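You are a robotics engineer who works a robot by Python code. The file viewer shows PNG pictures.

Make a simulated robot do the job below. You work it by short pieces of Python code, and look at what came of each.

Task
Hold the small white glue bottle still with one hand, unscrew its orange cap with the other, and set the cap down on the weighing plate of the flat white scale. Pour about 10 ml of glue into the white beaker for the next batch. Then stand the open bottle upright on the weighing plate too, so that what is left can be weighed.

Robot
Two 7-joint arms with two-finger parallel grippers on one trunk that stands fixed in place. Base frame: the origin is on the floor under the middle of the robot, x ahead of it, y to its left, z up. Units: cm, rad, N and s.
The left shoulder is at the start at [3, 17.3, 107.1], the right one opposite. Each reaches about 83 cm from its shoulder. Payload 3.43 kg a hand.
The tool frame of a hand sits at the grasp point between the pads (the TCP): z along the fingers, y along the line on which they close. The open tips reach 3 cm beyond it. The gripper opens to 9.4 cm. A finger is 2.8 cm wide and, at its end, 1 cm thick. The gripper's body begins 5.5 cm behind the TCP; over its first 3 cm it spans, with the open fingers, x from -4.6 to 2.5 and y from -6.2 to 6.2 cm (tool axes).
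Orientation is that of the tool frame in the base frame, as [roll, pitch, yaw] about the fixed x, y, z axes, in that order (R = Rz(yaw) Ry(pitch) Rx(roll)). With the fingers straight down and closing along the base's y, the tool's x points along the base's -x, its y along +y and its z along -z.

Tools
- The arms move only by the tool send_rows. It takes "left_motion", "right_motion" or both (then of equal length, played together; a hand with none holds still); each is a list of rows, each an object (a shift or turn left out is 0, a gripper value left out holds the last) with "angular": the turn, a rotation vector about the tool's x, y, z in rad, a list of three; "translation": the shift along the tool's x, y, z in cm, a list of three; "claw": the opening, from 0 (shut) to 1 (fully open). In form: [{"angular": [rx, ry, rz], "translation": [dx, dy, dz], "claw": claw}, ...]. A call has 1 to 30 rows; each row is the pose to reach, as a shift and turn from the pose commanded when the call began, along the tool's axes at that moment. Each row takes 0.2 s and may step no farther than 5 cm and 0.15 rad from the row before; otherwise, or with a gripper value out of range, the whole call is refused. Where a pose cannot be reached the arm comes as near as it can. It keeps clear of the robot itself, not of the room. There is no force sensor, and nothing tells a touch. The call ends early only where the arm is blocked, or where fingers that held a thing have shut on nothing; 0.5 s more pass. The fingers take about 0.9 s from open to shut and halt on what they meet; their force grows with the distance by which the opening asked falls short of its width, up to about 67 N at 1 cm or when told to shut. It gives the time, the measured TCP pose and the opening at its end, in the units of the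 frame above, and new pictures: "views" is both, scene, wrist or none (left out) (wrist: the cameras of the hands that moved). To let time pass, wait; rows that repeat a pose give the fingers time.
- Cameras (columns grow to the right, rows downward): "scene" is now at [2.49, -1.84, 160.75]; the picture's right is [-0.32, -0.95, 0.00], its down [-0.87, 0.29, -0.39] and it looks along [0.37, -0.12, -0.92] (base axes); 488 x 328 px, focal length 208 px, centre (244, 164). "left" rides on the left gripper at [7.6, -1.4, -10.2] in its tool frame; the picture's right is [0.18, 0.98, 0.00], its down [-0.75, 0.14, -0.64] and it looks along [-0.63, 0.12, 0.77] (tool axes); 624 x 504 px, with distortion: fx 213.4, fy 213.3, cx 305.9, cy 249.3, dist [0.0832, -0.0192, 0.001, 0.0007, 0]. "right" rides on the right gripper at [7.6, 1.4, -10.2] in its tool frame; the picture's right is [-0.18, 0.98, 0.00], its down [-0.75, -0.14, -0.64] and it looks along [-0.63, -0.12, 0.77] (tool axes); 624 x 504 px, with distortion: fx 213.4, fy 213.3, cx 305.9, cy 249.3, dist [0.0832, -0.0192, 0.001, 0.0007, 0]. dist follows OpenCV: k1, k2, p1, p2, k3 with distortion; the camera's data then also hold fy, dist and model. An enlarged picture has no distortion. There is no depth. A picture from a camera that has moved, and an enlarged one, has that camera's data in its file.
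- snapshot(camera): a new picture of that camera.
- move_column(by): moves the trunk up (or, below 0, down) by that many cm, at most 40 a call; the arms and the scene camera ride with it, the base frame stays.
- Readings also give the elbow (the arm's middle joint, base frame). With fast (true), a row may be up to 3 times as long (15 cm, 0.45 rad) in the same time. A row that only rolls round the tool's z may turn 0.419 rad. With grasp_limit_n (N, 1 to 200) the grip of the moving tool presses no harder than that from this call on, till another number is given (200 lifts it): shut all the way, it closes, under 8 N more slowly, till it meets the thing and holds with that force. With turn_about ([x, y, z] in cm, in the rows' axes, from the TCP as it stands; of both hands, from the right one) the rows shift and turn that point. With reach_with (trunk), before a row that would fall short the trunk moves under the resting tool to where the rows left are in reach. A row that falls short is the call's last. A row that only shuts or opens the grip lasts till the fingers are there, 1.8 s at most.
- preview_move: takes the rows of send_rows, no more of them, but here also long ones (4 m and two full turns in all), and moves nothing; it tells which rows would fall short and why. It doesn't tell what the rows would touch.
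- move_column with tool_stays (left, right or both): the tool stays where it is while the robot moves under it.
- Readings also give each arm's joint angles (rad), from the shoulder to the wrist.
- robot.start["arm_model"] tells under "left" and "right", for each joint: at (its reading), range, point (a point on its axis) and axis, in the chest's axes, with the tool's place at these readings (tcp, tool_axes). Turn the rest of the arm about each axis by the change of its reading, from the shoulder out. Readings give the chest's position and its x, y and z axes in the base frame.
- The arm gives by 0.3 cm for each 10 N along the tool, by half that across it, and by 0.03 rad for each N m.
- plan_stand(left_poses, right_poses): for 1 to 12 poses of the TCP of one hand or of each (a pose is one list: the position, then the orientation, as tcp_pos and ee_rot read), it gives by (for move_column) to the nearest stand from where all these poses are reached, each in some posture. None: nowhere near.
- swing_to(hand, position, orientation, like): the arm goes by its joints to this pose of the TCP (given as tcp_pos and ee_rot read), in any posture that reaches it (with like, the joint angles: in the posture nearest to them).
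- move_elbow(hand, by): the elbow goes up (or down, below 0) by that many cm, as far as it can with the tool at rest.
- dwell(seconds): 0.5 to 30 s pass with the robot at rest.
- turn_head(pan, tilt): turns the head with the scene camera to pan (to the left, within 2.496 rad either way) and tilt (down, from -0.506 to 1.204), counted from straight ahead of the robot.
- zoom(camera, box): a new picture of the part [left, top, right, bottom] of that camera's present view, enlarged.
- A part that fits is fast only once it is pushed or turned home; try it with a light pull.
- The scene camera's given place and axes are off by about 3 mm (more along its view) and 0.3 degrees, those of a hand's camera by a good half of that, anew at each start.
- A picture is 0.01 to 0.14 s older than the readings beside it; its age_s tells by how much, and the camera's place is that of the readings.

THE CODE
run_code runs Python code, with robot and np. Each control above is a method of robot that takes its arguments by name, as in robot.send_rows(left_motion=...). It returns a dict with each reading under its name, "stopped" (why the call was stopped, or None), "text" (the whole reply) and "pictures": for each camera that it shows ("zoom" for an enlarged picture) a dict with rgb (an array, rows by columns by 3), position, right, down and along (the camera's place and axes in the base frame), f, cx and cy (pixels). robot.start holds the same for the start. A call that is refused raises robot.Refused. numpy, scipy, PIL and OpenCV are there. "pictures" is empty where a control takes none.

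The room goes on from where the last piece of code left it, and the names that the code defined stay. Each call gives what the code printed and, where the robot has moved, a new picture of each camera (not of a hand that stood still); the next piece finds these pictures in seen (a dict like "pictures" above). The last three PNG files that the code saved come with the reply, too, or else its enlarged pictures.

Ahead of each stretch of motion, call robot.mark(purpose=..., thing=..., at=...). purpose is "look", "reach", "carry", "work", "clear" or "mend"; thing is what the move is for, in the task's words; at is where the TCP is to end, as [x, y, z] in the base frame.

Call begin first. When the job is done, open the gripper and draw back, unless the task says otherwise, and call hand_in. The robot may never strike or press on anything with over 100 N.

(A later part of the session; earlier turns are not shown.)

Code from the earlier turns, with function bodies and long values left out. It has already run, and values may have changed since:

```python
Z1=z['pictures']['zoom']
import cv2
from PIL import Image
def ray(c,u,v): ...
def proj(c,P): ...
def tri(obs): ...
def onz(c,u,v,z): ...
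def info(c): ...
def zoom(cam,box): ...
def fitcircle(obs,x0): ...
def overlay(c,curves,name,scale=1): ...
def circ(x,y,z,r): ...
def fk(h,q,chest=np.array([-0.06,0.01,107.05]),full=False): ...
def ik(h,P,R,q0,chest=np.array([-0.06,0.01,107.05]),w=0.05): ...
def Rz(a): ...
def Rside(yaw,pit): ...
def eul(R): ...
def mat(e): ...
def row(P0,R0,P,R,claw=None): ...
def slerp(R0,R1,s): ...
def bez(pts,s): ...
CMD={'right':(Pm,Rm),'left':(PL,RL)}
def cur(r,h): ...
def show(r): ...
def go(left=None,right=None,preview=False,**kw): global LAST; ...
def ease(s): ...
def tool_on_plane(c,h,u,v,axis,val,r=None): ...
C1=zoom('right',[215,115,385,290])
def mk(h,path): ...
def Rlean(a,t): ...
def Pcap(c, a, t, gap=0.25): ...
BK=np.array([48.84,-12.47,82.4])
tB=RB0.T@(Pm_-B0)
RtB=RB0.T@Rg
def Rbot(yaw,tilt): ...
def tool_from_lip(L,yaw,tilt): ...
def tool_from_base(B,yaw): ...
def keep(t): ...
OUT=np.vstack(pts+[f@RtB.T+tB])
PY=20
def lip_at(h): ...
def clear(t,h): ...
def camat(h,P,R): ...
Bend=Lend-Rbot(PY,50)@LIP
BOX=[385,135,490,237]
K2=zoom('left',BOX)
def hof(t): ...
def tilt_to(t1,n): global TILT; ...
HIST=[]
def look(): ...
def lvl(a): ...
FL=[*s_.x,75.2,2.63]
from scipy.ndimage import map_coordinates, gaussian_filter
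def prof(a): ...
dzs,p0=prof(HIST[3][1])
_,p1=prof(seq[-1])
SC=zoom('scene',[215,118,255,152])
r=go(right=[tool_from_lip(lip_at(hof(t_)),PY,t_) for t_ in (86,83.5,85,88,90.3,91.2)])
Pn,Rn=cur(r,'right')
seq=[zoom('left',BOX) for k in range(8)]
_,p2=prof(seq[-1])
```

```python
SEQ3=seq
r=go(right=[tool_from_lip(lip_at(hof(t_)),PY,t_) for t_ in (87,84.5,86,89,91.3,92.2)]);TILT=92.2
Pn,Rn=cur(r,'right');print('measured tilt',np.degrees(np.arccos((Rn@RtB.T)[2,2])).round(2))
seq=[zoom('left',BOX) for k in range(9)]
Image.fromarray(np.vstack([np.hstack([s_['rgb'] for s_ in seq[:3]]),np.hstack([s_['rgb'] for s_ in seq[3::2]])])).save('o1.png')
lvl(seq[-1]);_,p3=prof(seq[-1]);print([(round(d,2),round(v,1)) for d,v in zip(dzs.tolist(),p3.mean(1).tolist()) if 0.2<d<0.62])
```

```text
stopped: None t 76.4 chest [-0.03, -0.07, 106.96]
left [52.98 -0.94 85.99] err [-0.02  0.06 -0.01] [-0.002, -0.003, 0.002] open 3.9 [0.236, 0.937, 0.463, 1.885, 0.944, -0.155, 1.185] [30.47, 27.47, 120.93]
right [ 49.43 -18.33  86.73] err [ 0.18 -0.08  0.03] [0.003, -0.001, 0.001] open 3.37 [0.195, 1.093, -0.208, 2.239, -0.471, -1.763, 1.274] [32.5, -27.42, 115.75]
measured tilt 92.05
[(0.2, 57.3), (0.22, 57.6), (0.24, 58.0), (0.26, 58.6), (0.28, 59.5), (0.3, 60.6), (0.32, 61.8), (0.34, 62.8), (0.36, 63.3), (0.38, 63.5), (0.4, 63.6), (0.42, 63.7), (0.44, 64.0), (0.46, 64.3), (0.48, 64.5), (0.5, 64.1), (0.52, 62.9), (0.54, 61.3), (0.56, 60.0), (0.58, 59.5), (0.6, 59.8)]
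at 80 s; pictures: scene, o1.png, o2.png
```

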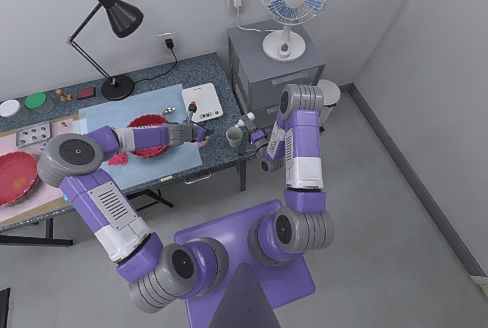

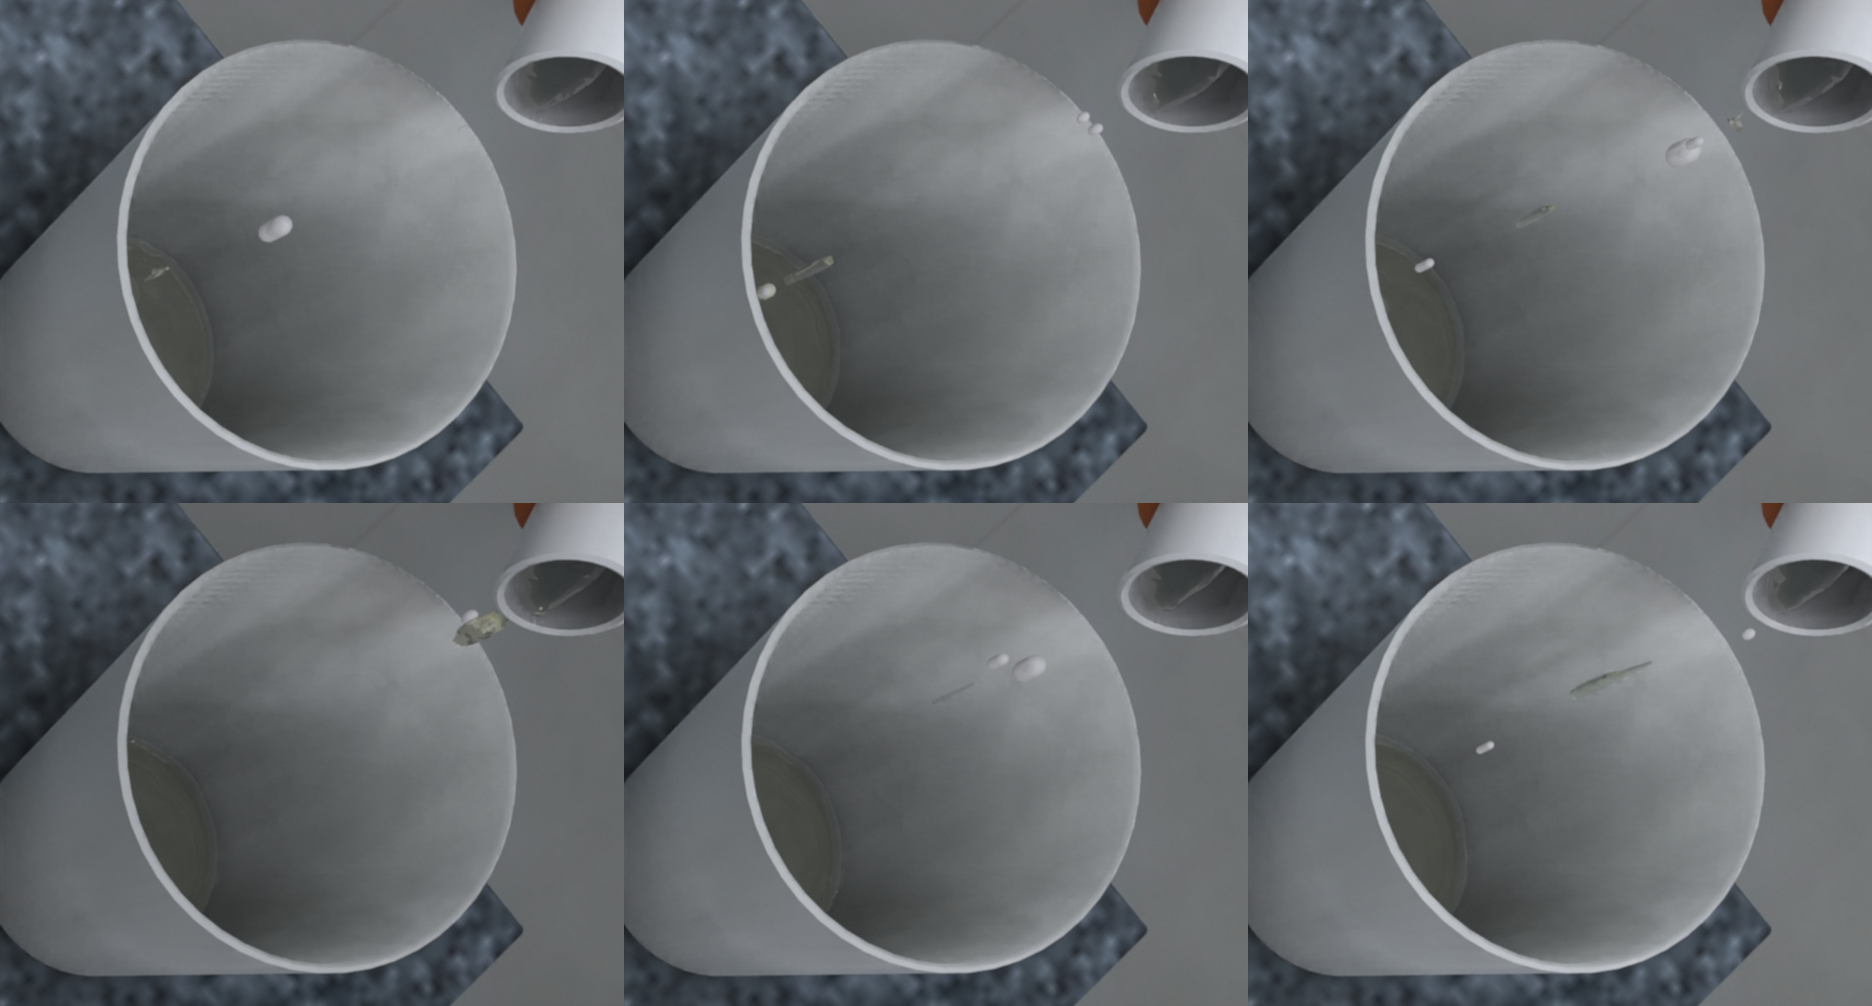

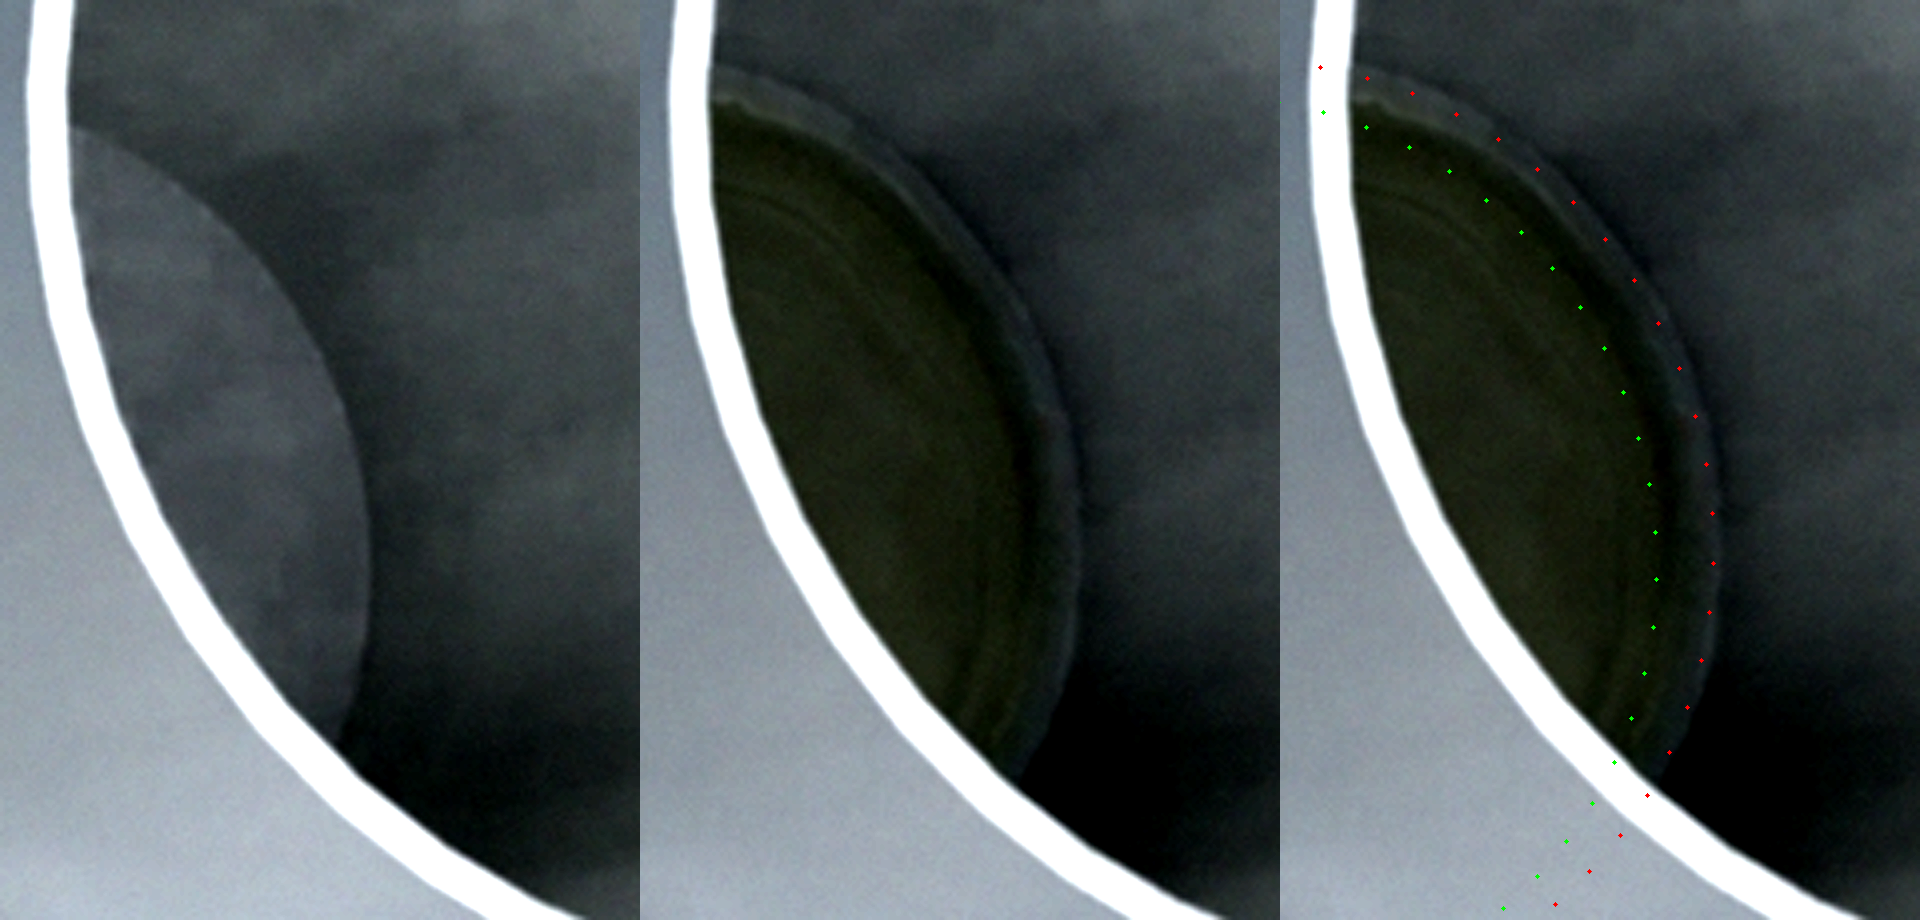

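```python
r=go(right=[tool_from_lip(lip_at(hof(t_)),PY,t_) for t_ in (87,80,72,64,56,50)]);TILT=50
SEQ4=seq
look();lvl(HIST[-1][1]);_,p4=prof(HIST[-1][1]);print([(round(d,2),round(v,1)) for d,v in zip(dzs.tolist(),p4.mean(1).tolist()) if 0.2<d<0.75])
def edge(a):
    _,p=prof(a);gk=np.gradient(p.mean(1));m_=dzs>0.15;return round(float(dzs[m_][gk[m_].argmin()])+0.045,3)
print([edge(a) for a in SEQ3],[edge(a) for a in SEQ4],edge(HIST[-1][1]))
```

```text
stopped: None t 82.0 chest [-0.02, 0.01, 107.09]
left [52.98 -0.94 85.98] err [-0.02  0.06 -0.02] [-0.002, -0.003, 0.004] open 3.9 [0.237, 0.941, 0.464, 1.885, 0.942, -0.157, 1.185] [30.41, 27.9, 120.56]
right [ 48.86 -17.61  87.13] err [-0.16 -0.    0.03] [-0.003, -0.0, 0.004] open 3.37 [0.361, 0.977, -0.019, 2.304, -0.534, -1.518, 1.854] [29.82, -32.18, 117.8]
[(0.2, 64.3), (0.22, 64.7), (0.24, 65.2), (0.26, 65.9), (0.28, 66.9), (0.3, 68.1), (0.32, 69.3), (0.34, 70.4), (0.36, 70.8), (0.38, 70.9), (0.4, 71.0), (0.42, 71.0), (0.44, 71.4), (0.46, 71.9), (0.48, 72.1), (0.5, 71.5), (0.52, 70.1), (0.54, 68.4), (0.56, 67.2), (0.58, 67.0), (0.6, 67.4), (0.62, 68.1), (0.64, 68.8), (0.66, 69.4), (0.68, 70.1), (0.7, 70.7), (0.72, 71.1), (0.74, 71.5)]
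[0.345, 0.345, 0.345, 0.345, 0.345, 0.465, 0.365, 0.365] [0.365, 0.465, 0.465, 0.485, 0.505, 0.505, 0.565, 0.565, 0.585] 0.565
at 84 s; pictures: scene, right, o1.png, o2.png
```

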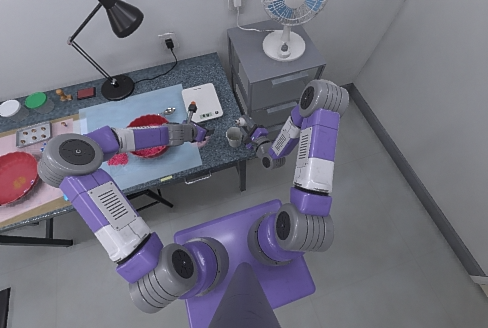

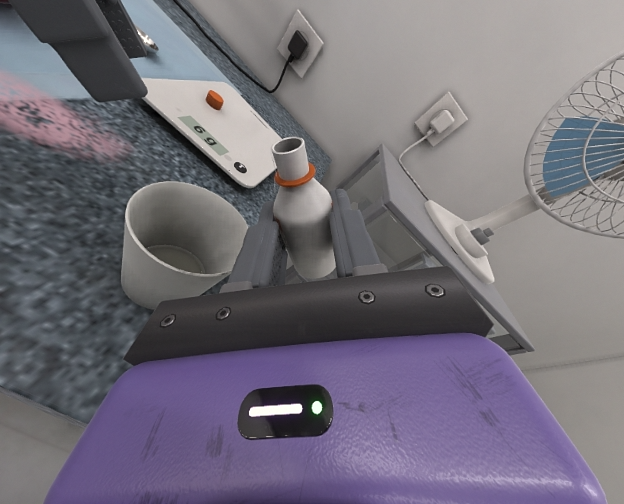

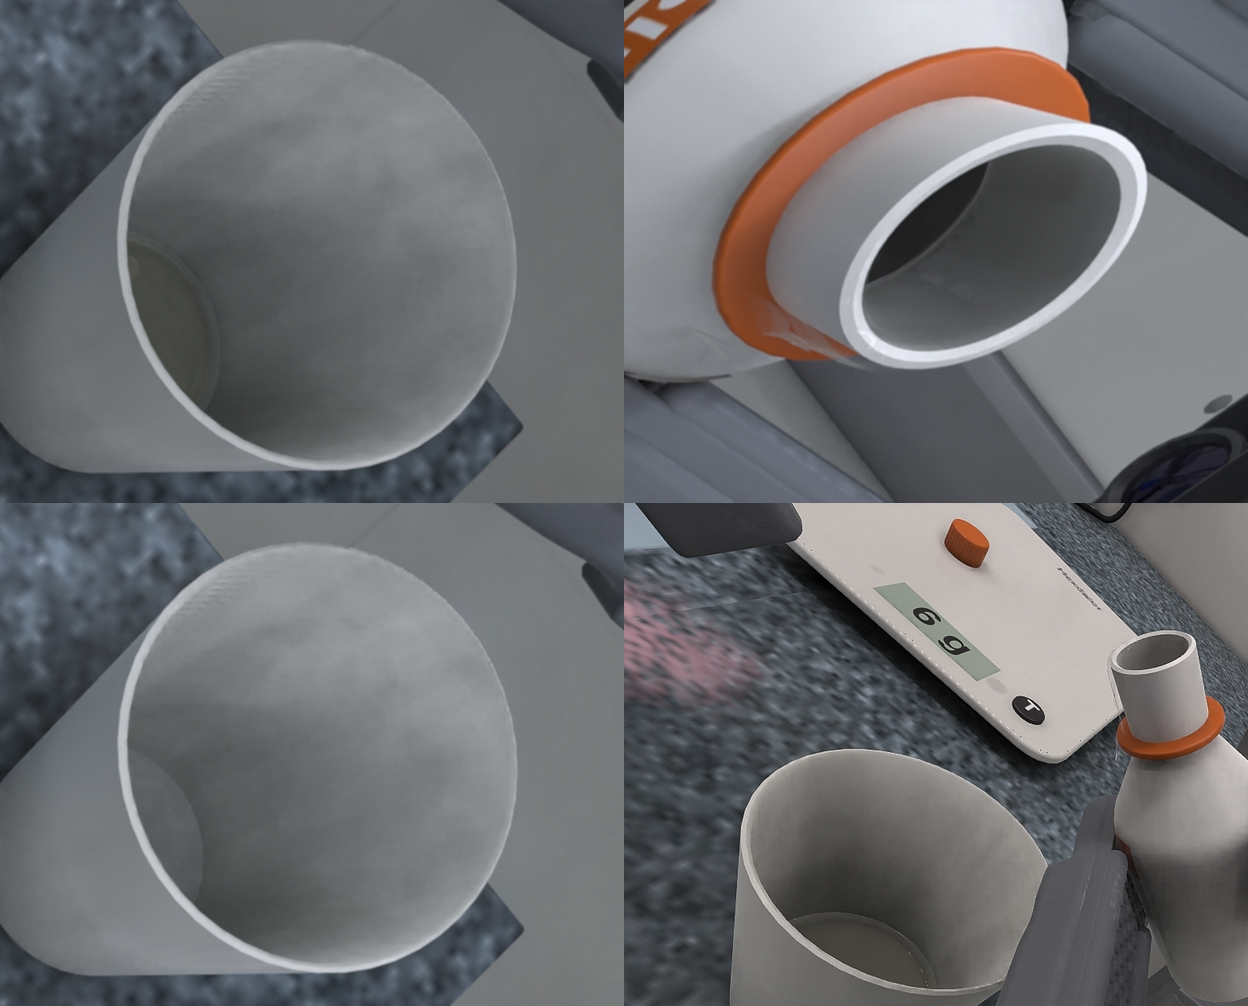

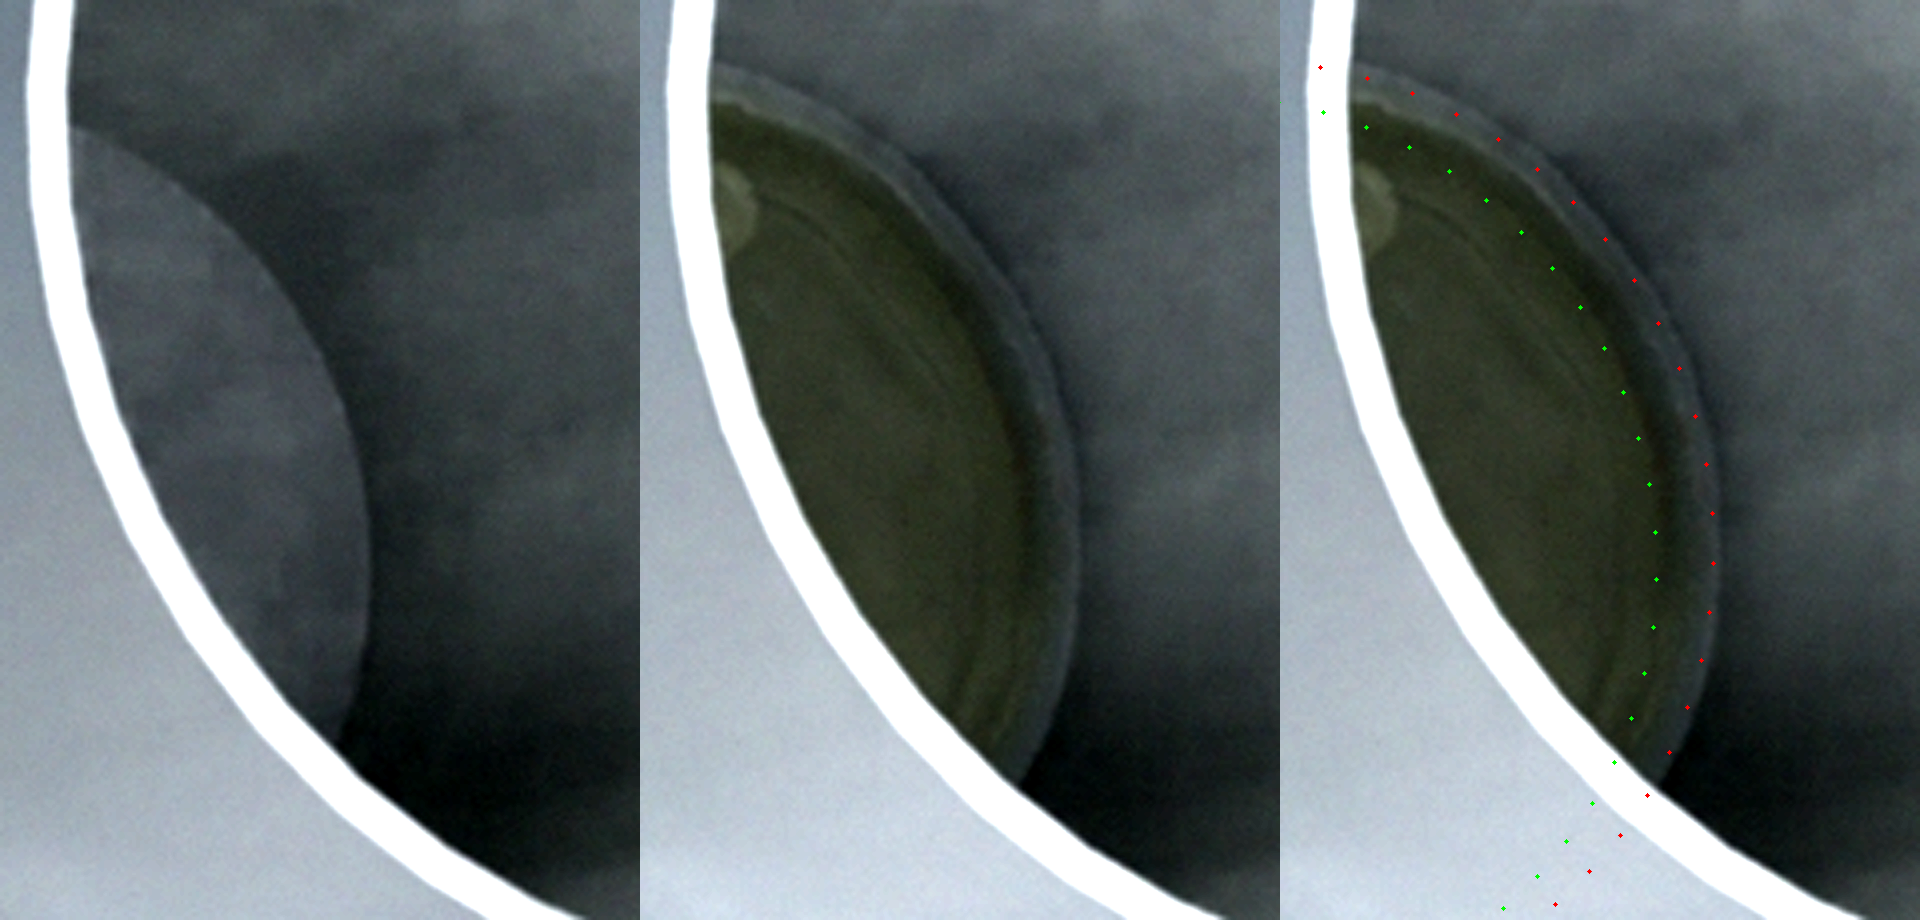

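```python
BT=np.array([76.3,-4.7,76.83]);YT=-15
PLend=np.array([50,19,94.]);P0,R0=CMD['left'];RLend=Rlean(135,50)
N=22;pr=[];pl=[];q=np.array(LAST['right_joint angles'])
def dbk(W):
    W=np.atleast_2d(W)-BK;return np.hypot(np.maximum(np.hypot(W[:,0],W[:,1])-3.6,0),np.maximum(W[:,2],0)).min()
for i in range(1,N+1):
    s=0.25*i/N+0.75*ease(i/N)
    Bs=bez([Bend,[57,-13,89],BT+[-1,0.3,12],BT+[0,0,0.5]],s);t_=50*(1-ease(min(1,i/11)));Rb=Rbot(PY+(YT-PY)*min(1,s/0.8),t_)
    P,R=Bs+Rb@tB,Rb@RtB;pr.append((P,R))
    sl=min(1,i/11);sl=0.5*sl+0.5*ease(sl);pl.append((bez([P0,P0+[-1,5,7],PLend],sl),slerp(R0,RLend,sl)))
    q,e=ik('right',P,R,q);pt=fk('right',q,full=True)[2]
    arm=np.vstack([np.linspace(pt[3],pt[5],12),np.linspace(pt[5],P-8*R[:,2],8)])
    print(i,Bs,round(dbk(OUT@Rb.T+Bs),1),round(dbk(arm)-5,1),round(np.linalg.norm(arm-pl[-1][0],axis=1).min(),1),round(e,2))
t=go(pl,pr,preview=True)
```

```text
1 [ 51.96 -19.98  84.55] 1.3 3.5 21.7 0.0
2 [ 52.4  -19.44  84.87] 1.9 3.4 21.7 0.0
3 [ 53.04 -18.73  85.26] 1.9 3.4 21.8 0.0
4 [ 53.9  -17.86  85.69] 1.0 3.6 22.1 0.0
5 [ 55.   -16.86  86.13] 1.6 4.0 22.7 0.0
6 [ 56.34 -15.75  86.54] 2.7 4.5 23.5 0.0
7 [ 57.91 -14.56  86.87] 3.7 5.1 24.7 0.0
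8 [ 59.67 -13.32  87.1 ] 4.8 5.5 26.0 0.0
9 [ 61.59 -12.06  87.2 ] 5.8 5.6 27.3 0.0
10 [ 63.59 -10.83  87.14] 6.2 5.8 28.1 0.0
11 [65.61 -9.65 86.89] 6.5 6.0 28.0 0.0
12 [67.59 -8.57 86.46] 6.1 6.2 26.0 0.0
13 [69.44 -7.6  85.84] 5.9 6.5 23.8 0.0
14 [71.12 -6.76 85.05] 6.2 6.9 21.9 0.0
15 [72.57 -6.08 84.1 ] 6.8 7.3 20.4 0.0
16 [73.76 -5.55 83.03] 7.7 7.7 19.3 0.0
17 [74.69 -5.17 81.9 ] 8.4 7.2 19.2 0.0
18 [75.37 -4.91 80.74] 9.0 6.5 19.4 0.0
19 [75.82 -4.77 79.64] 9.4 5.9 19.7 0.0
20 [76.1  -4.71 78.66] 9.7 5.3 20.1 0.0
21 [76.24 -4.69 77.87] 9.9 4.8 20.4 0.0
22 [76.3  -4.7  77.33] 9.9 4.4 20.6 0.0
every row is in reach
at 88 s; pictures: scene
```

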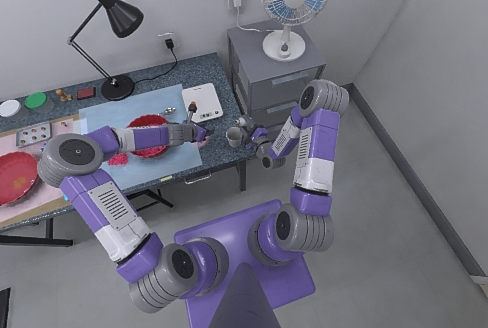

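```python
pr=[];cl=[]
for i in range(1,N+1):
    s=0.25*i/N+0.75*ease(i/N)
    Bs=bez([Bend,[53,-16,93],BT+[-1,0.3,12],BT+[0,0,0.5]],s);t_=50*(1-ease(min(1,i/11)));Rb=Rbot(PY+(YT-PY)*min(1,s/0.8),t_)
    pr.append((Bs+Rb@tB,Rb@RtB));cl.append(dbk(OUT@Rb.T+Bs))
print(np.round(cl,1));assert min(cl)>1.2
t=go(pl,pr,preview=True);assert 'every row' in t
robot.mark(purpose='carry',thing='glue bottle',at=[float(v) for v in tool_from_base(BT,YT)[0]])
r=go(pl,pr)
M1=zoom('right',[215,115,385,290])
Image.fromarray(np.hstack([C1['rgb'],M1['rgb']])).save('o1.png')
c=robot.snapshot(camera='left')['pictures']['left'];u2,v2=proj(c,BT)[0];print(u2,v2)
BOXS=[int(u2-50),int(max(0,v2-45)),int(u2+60),int(max(0,v2-45)+90)]
M2=zoom('left',BOXS);overlay(M2,[circ(*BT,1.72)],'o2.png',2)
```

```text
[1.5 2.4 3.1 2.7 3.  4.3 5.4 6.4 7.2 7.7 7.4 7.4 6.6 6.3 6.6 7.4 8.1 8.8 9.4 9.7 9.8 9.9]
every row is in reach
stopped: None t 97.1 chest [-0.01, -0.03, 107.09]
left [49.95 19.1  93.94] err [-0.05  0.1  -0.06] [-0.002, 0.002, -0.006] open 3.9 [0.827, 0.567, 0.618, 2.056, 0.834, 0.225, 1.1] [17.93, 38.61, 126.88]
right [74.74 -4.11 81.65] err [-0.05  0.07 -0.13] [-0.001, -0.002, 0.004] open 3.37 [-0.003, 1.677, 0.424, 0.829, 0.314, -1.005, 2.213] [34.64, -13.32, 101.26]
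305.3824781518211 44.004791760157985
at 99 s; pictures: scene, right, left, o1.png, o2.png
```

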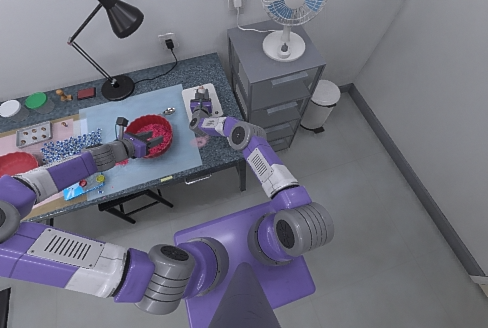

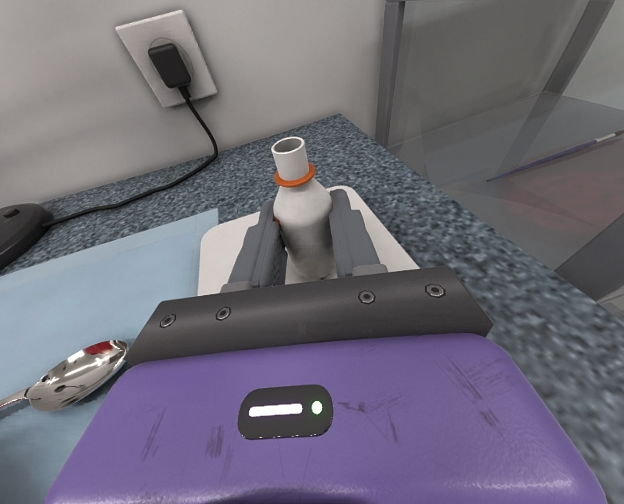

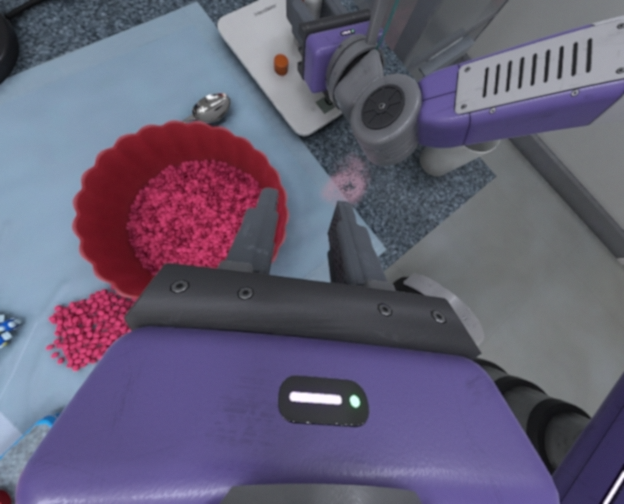

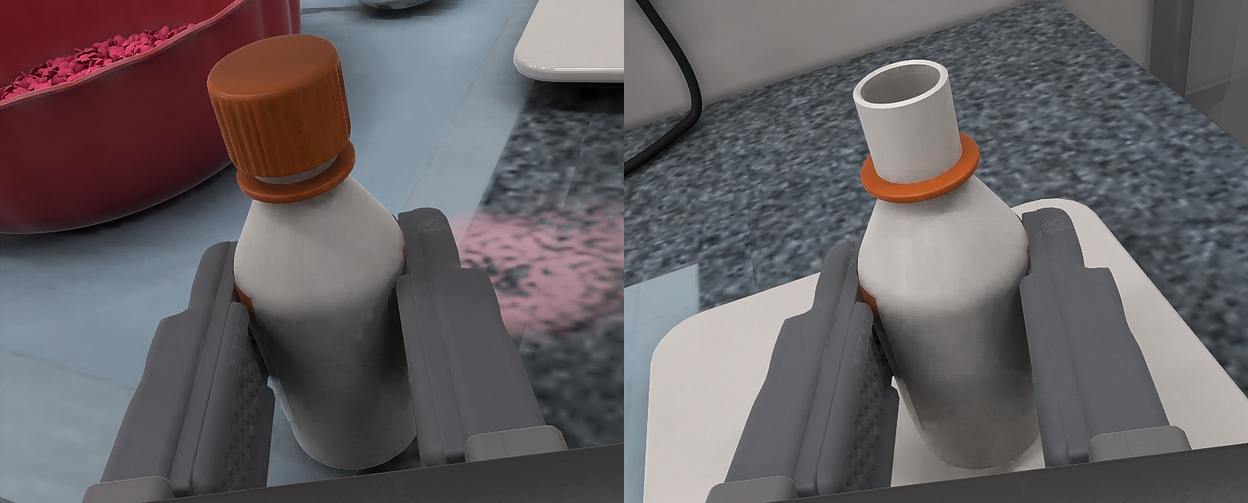

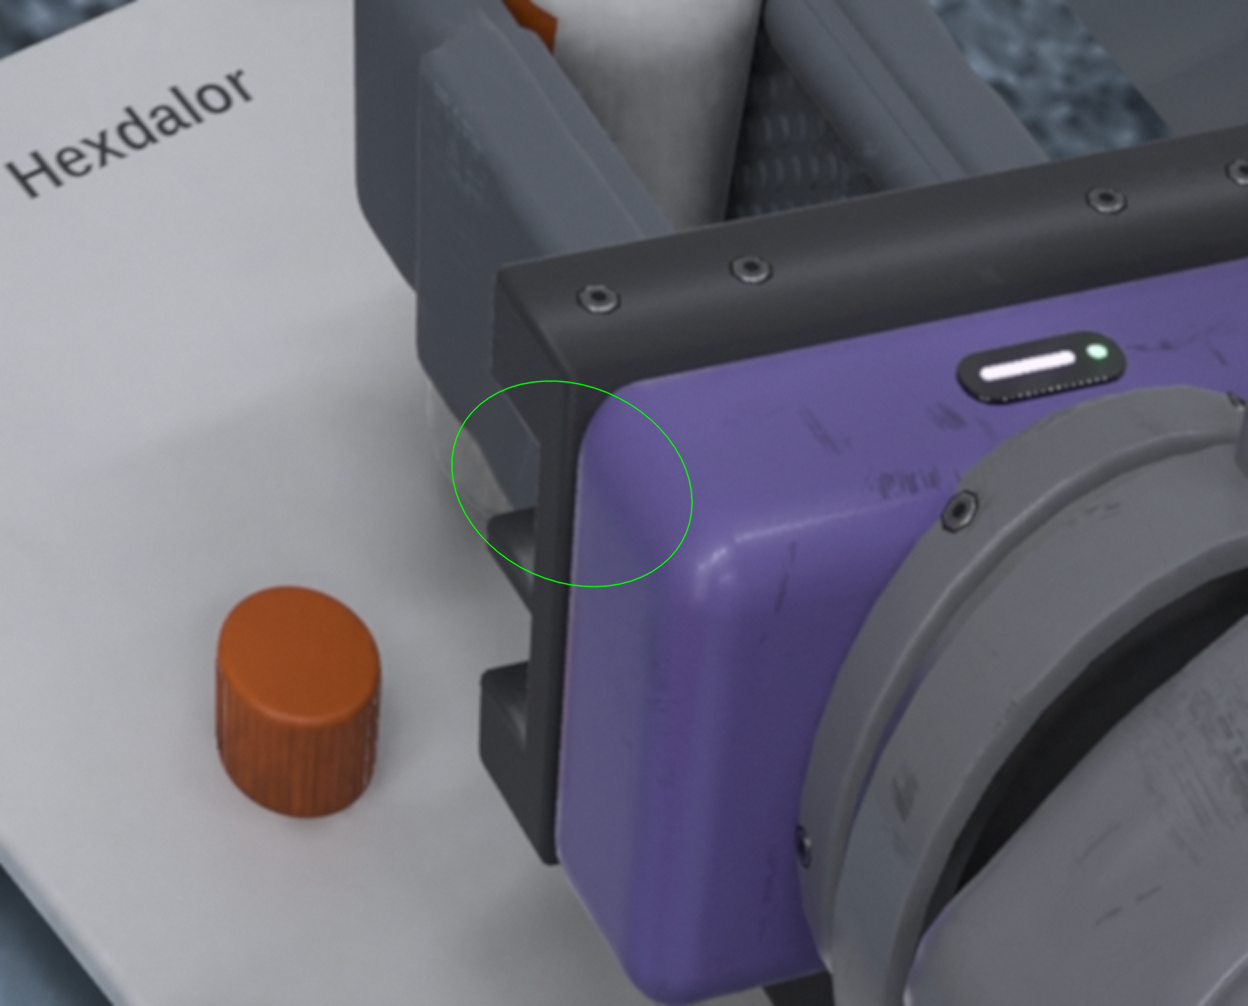

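```python
N0=zoom('left',[290,75,360,135])
r=go(right=[tool_from_base(BT+[0,0,dz],YT) for dz in (0.25,0.08,0.0)])
N1=zoom('left',[290,75,360,135]);M3=zoom('right',[215,115,385,290])
Image.fromarray(np.vstack([np.hstack([N0['rgb'],N1['rgb']]),np.hstack([M1['rgb'],M3['rgb']])])).save('o1.png')
```

```text
stopped: None t 104.5 chest [-0.04, -0.03, 107.1]
left [49.93 19.1  93.96] err [-0.07  0.1  -0.04] [-0.002, 0.002, -0.006] open 3.9 [0.827, 0.567, 0.618, 2.056, 0.834, 0.225, 1.1] [17.93, 38.61, 126.88]
right [74.8  -4.2  81.32] err [ 0.01 -0.02  0.04] [-0.001, -0.003, 0.002] open 3.37 [-0.005, 1.695, 0.422, 0.81, 0.309, -1.002, 2.217] [34.67, -13.26, 100.99]
at 106 s; pictures: scene, right, o1.png
```

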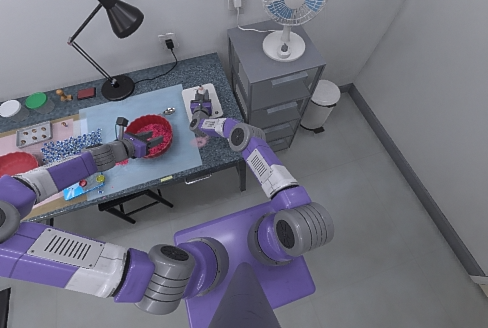

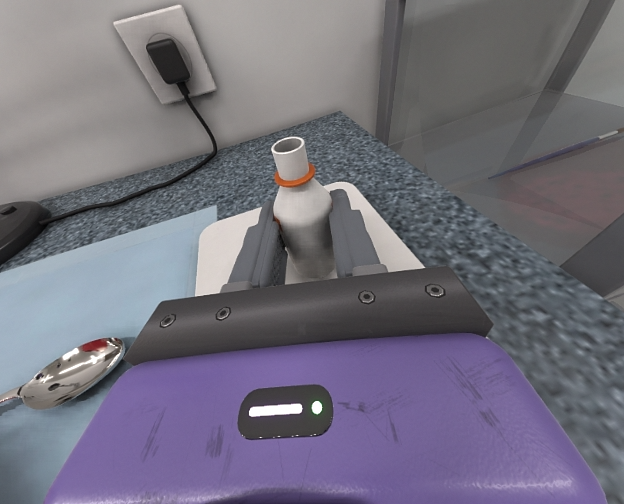

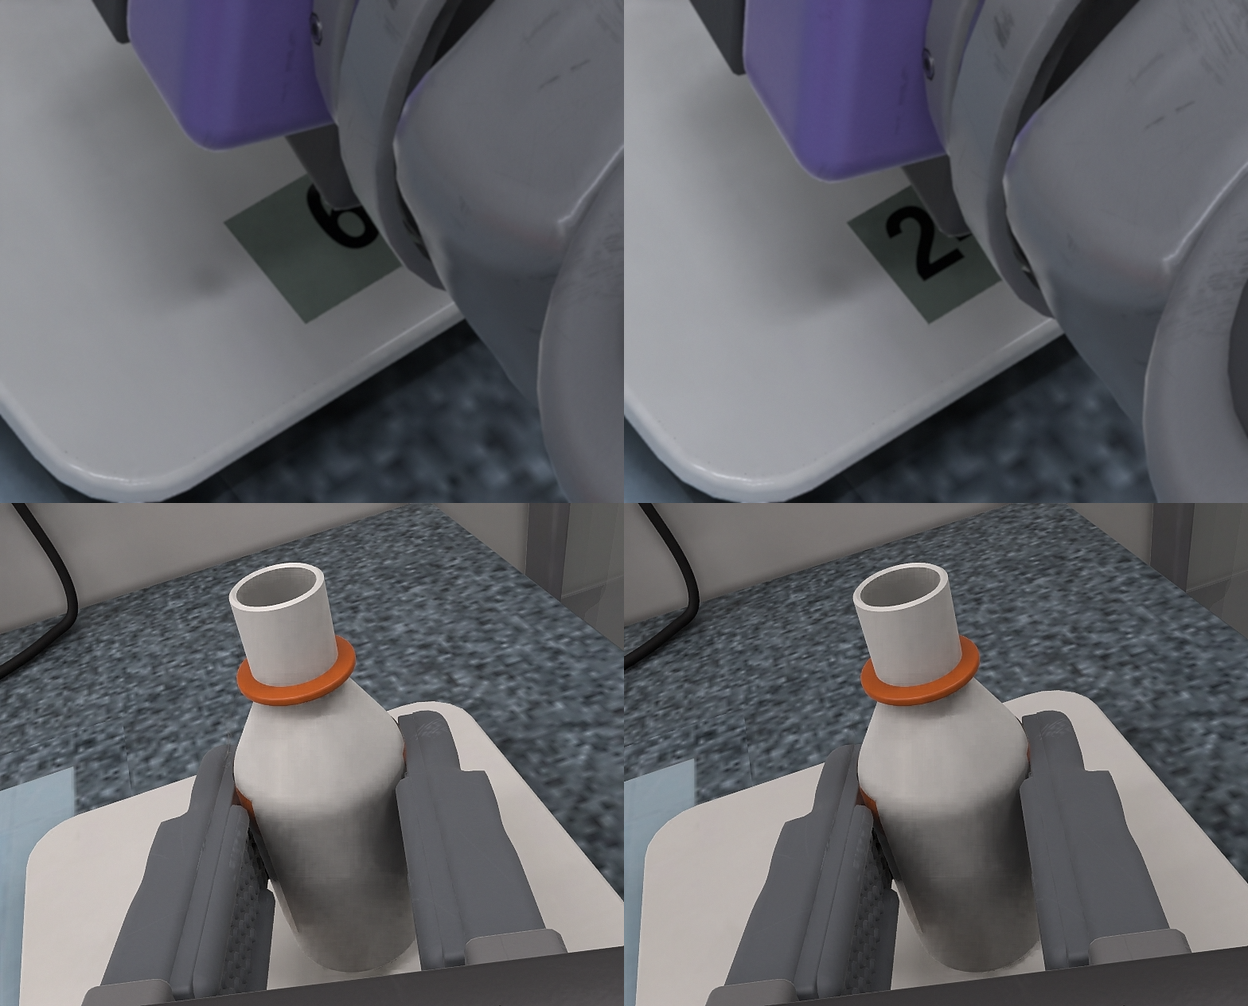

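```python
P0,R0=CMD['right'];Pend=P0-14*R0[:,2]+np.array([0,0,9.0])
pr=[(P0,R0,0.66)]+[(bez([P0,P0-5*R0[:,2]+[0,0,2.5],Pend],0.3*i/9+0.7*ease(i/9)),R0) for i in range(1,10)]
t=go(right=pr,preview=True);assert 'every row' in t
robot.mark(purpose='clear',thing='glue bottle',at=[float(v) for v in Pend])
r=go(right=pr)
Q1=zoom('scene',[165,75,265,175]);Q2=zoom('right',[215,110,405,280])
Image.fromarray(cv2.resize(np.hstack([Z1['rgb'],Q1['rgb']]),None,fx=1.6,fy=1.6,interpolation=cv2.INTER_CUBIC)).save('o1.png');Image.fromarray(Q2['rgb']).save('o2.png')
Q3=zoom('left',[240,0,520,200]);Image.fromarray(Q3['rgb']).save('o3.png')
```

```text
every row is in reach
stopped: None t 113.2 chest [-0.01, -0.06, 106.99]
left [49.95 19.1  93.95] err [-0.05  0.1  -0.05] [-0.002, 0.002, -0.006] open 3.9 [0.826, 0.562, 0.616, 2.056, 0.834, 0.227, 1.101] [17.61, 38.46, 126.91]
right [61.5  -0.54 92.65] err [ 0.03  0.07 -0.06] [-0.0, -0.002, 0.003] open 6.2 [-0.005, 1.25, 0.52, 1.712, 0.461, -1.524, 2.267] [34.55, -17.89, 114.35]
at 115 s; pictures: scene, right, o1.png, o2.png, o3.png
```

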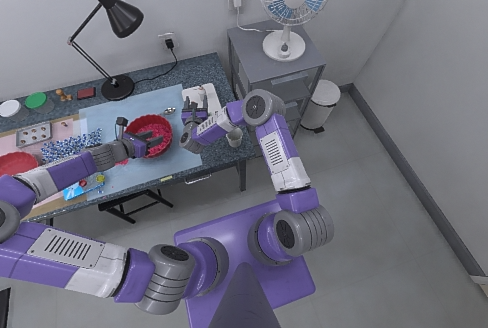

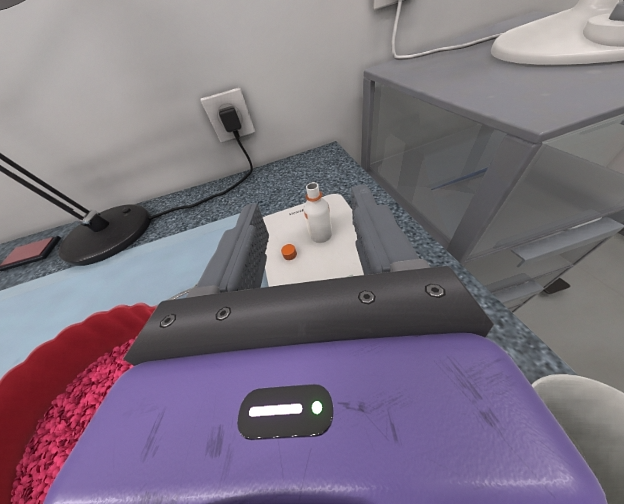

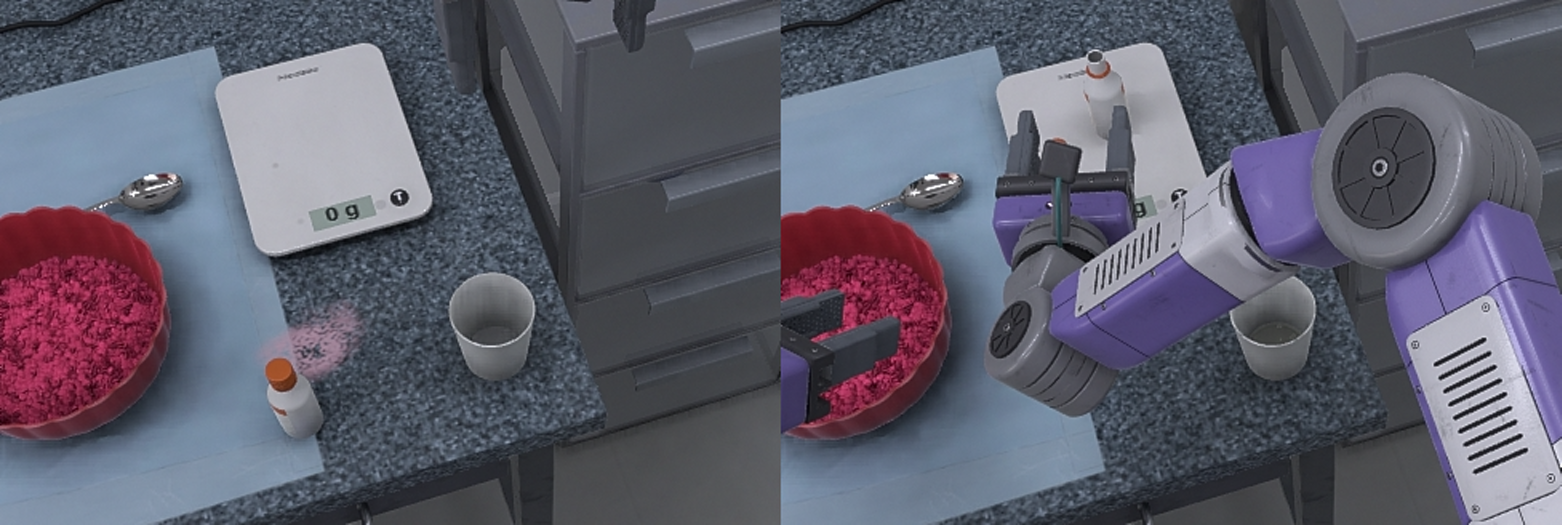

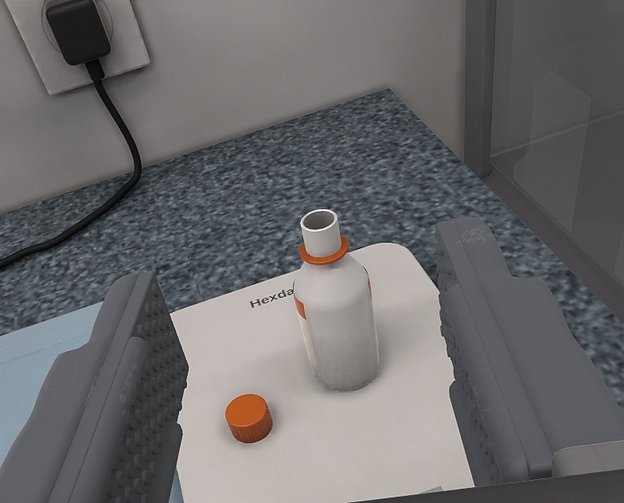

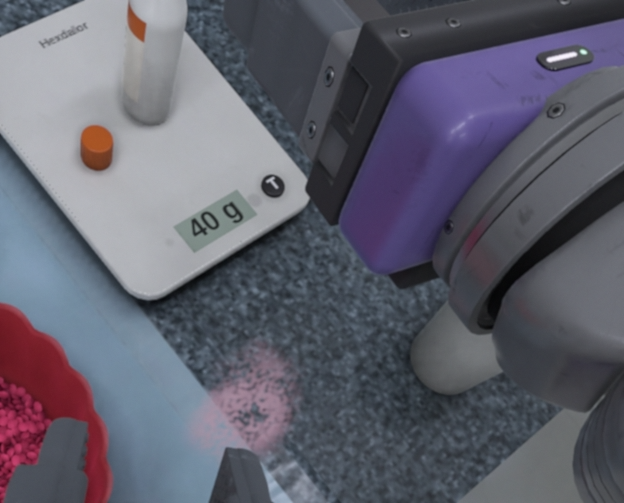

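Request:
hand_in()

```text
Handed in.
```

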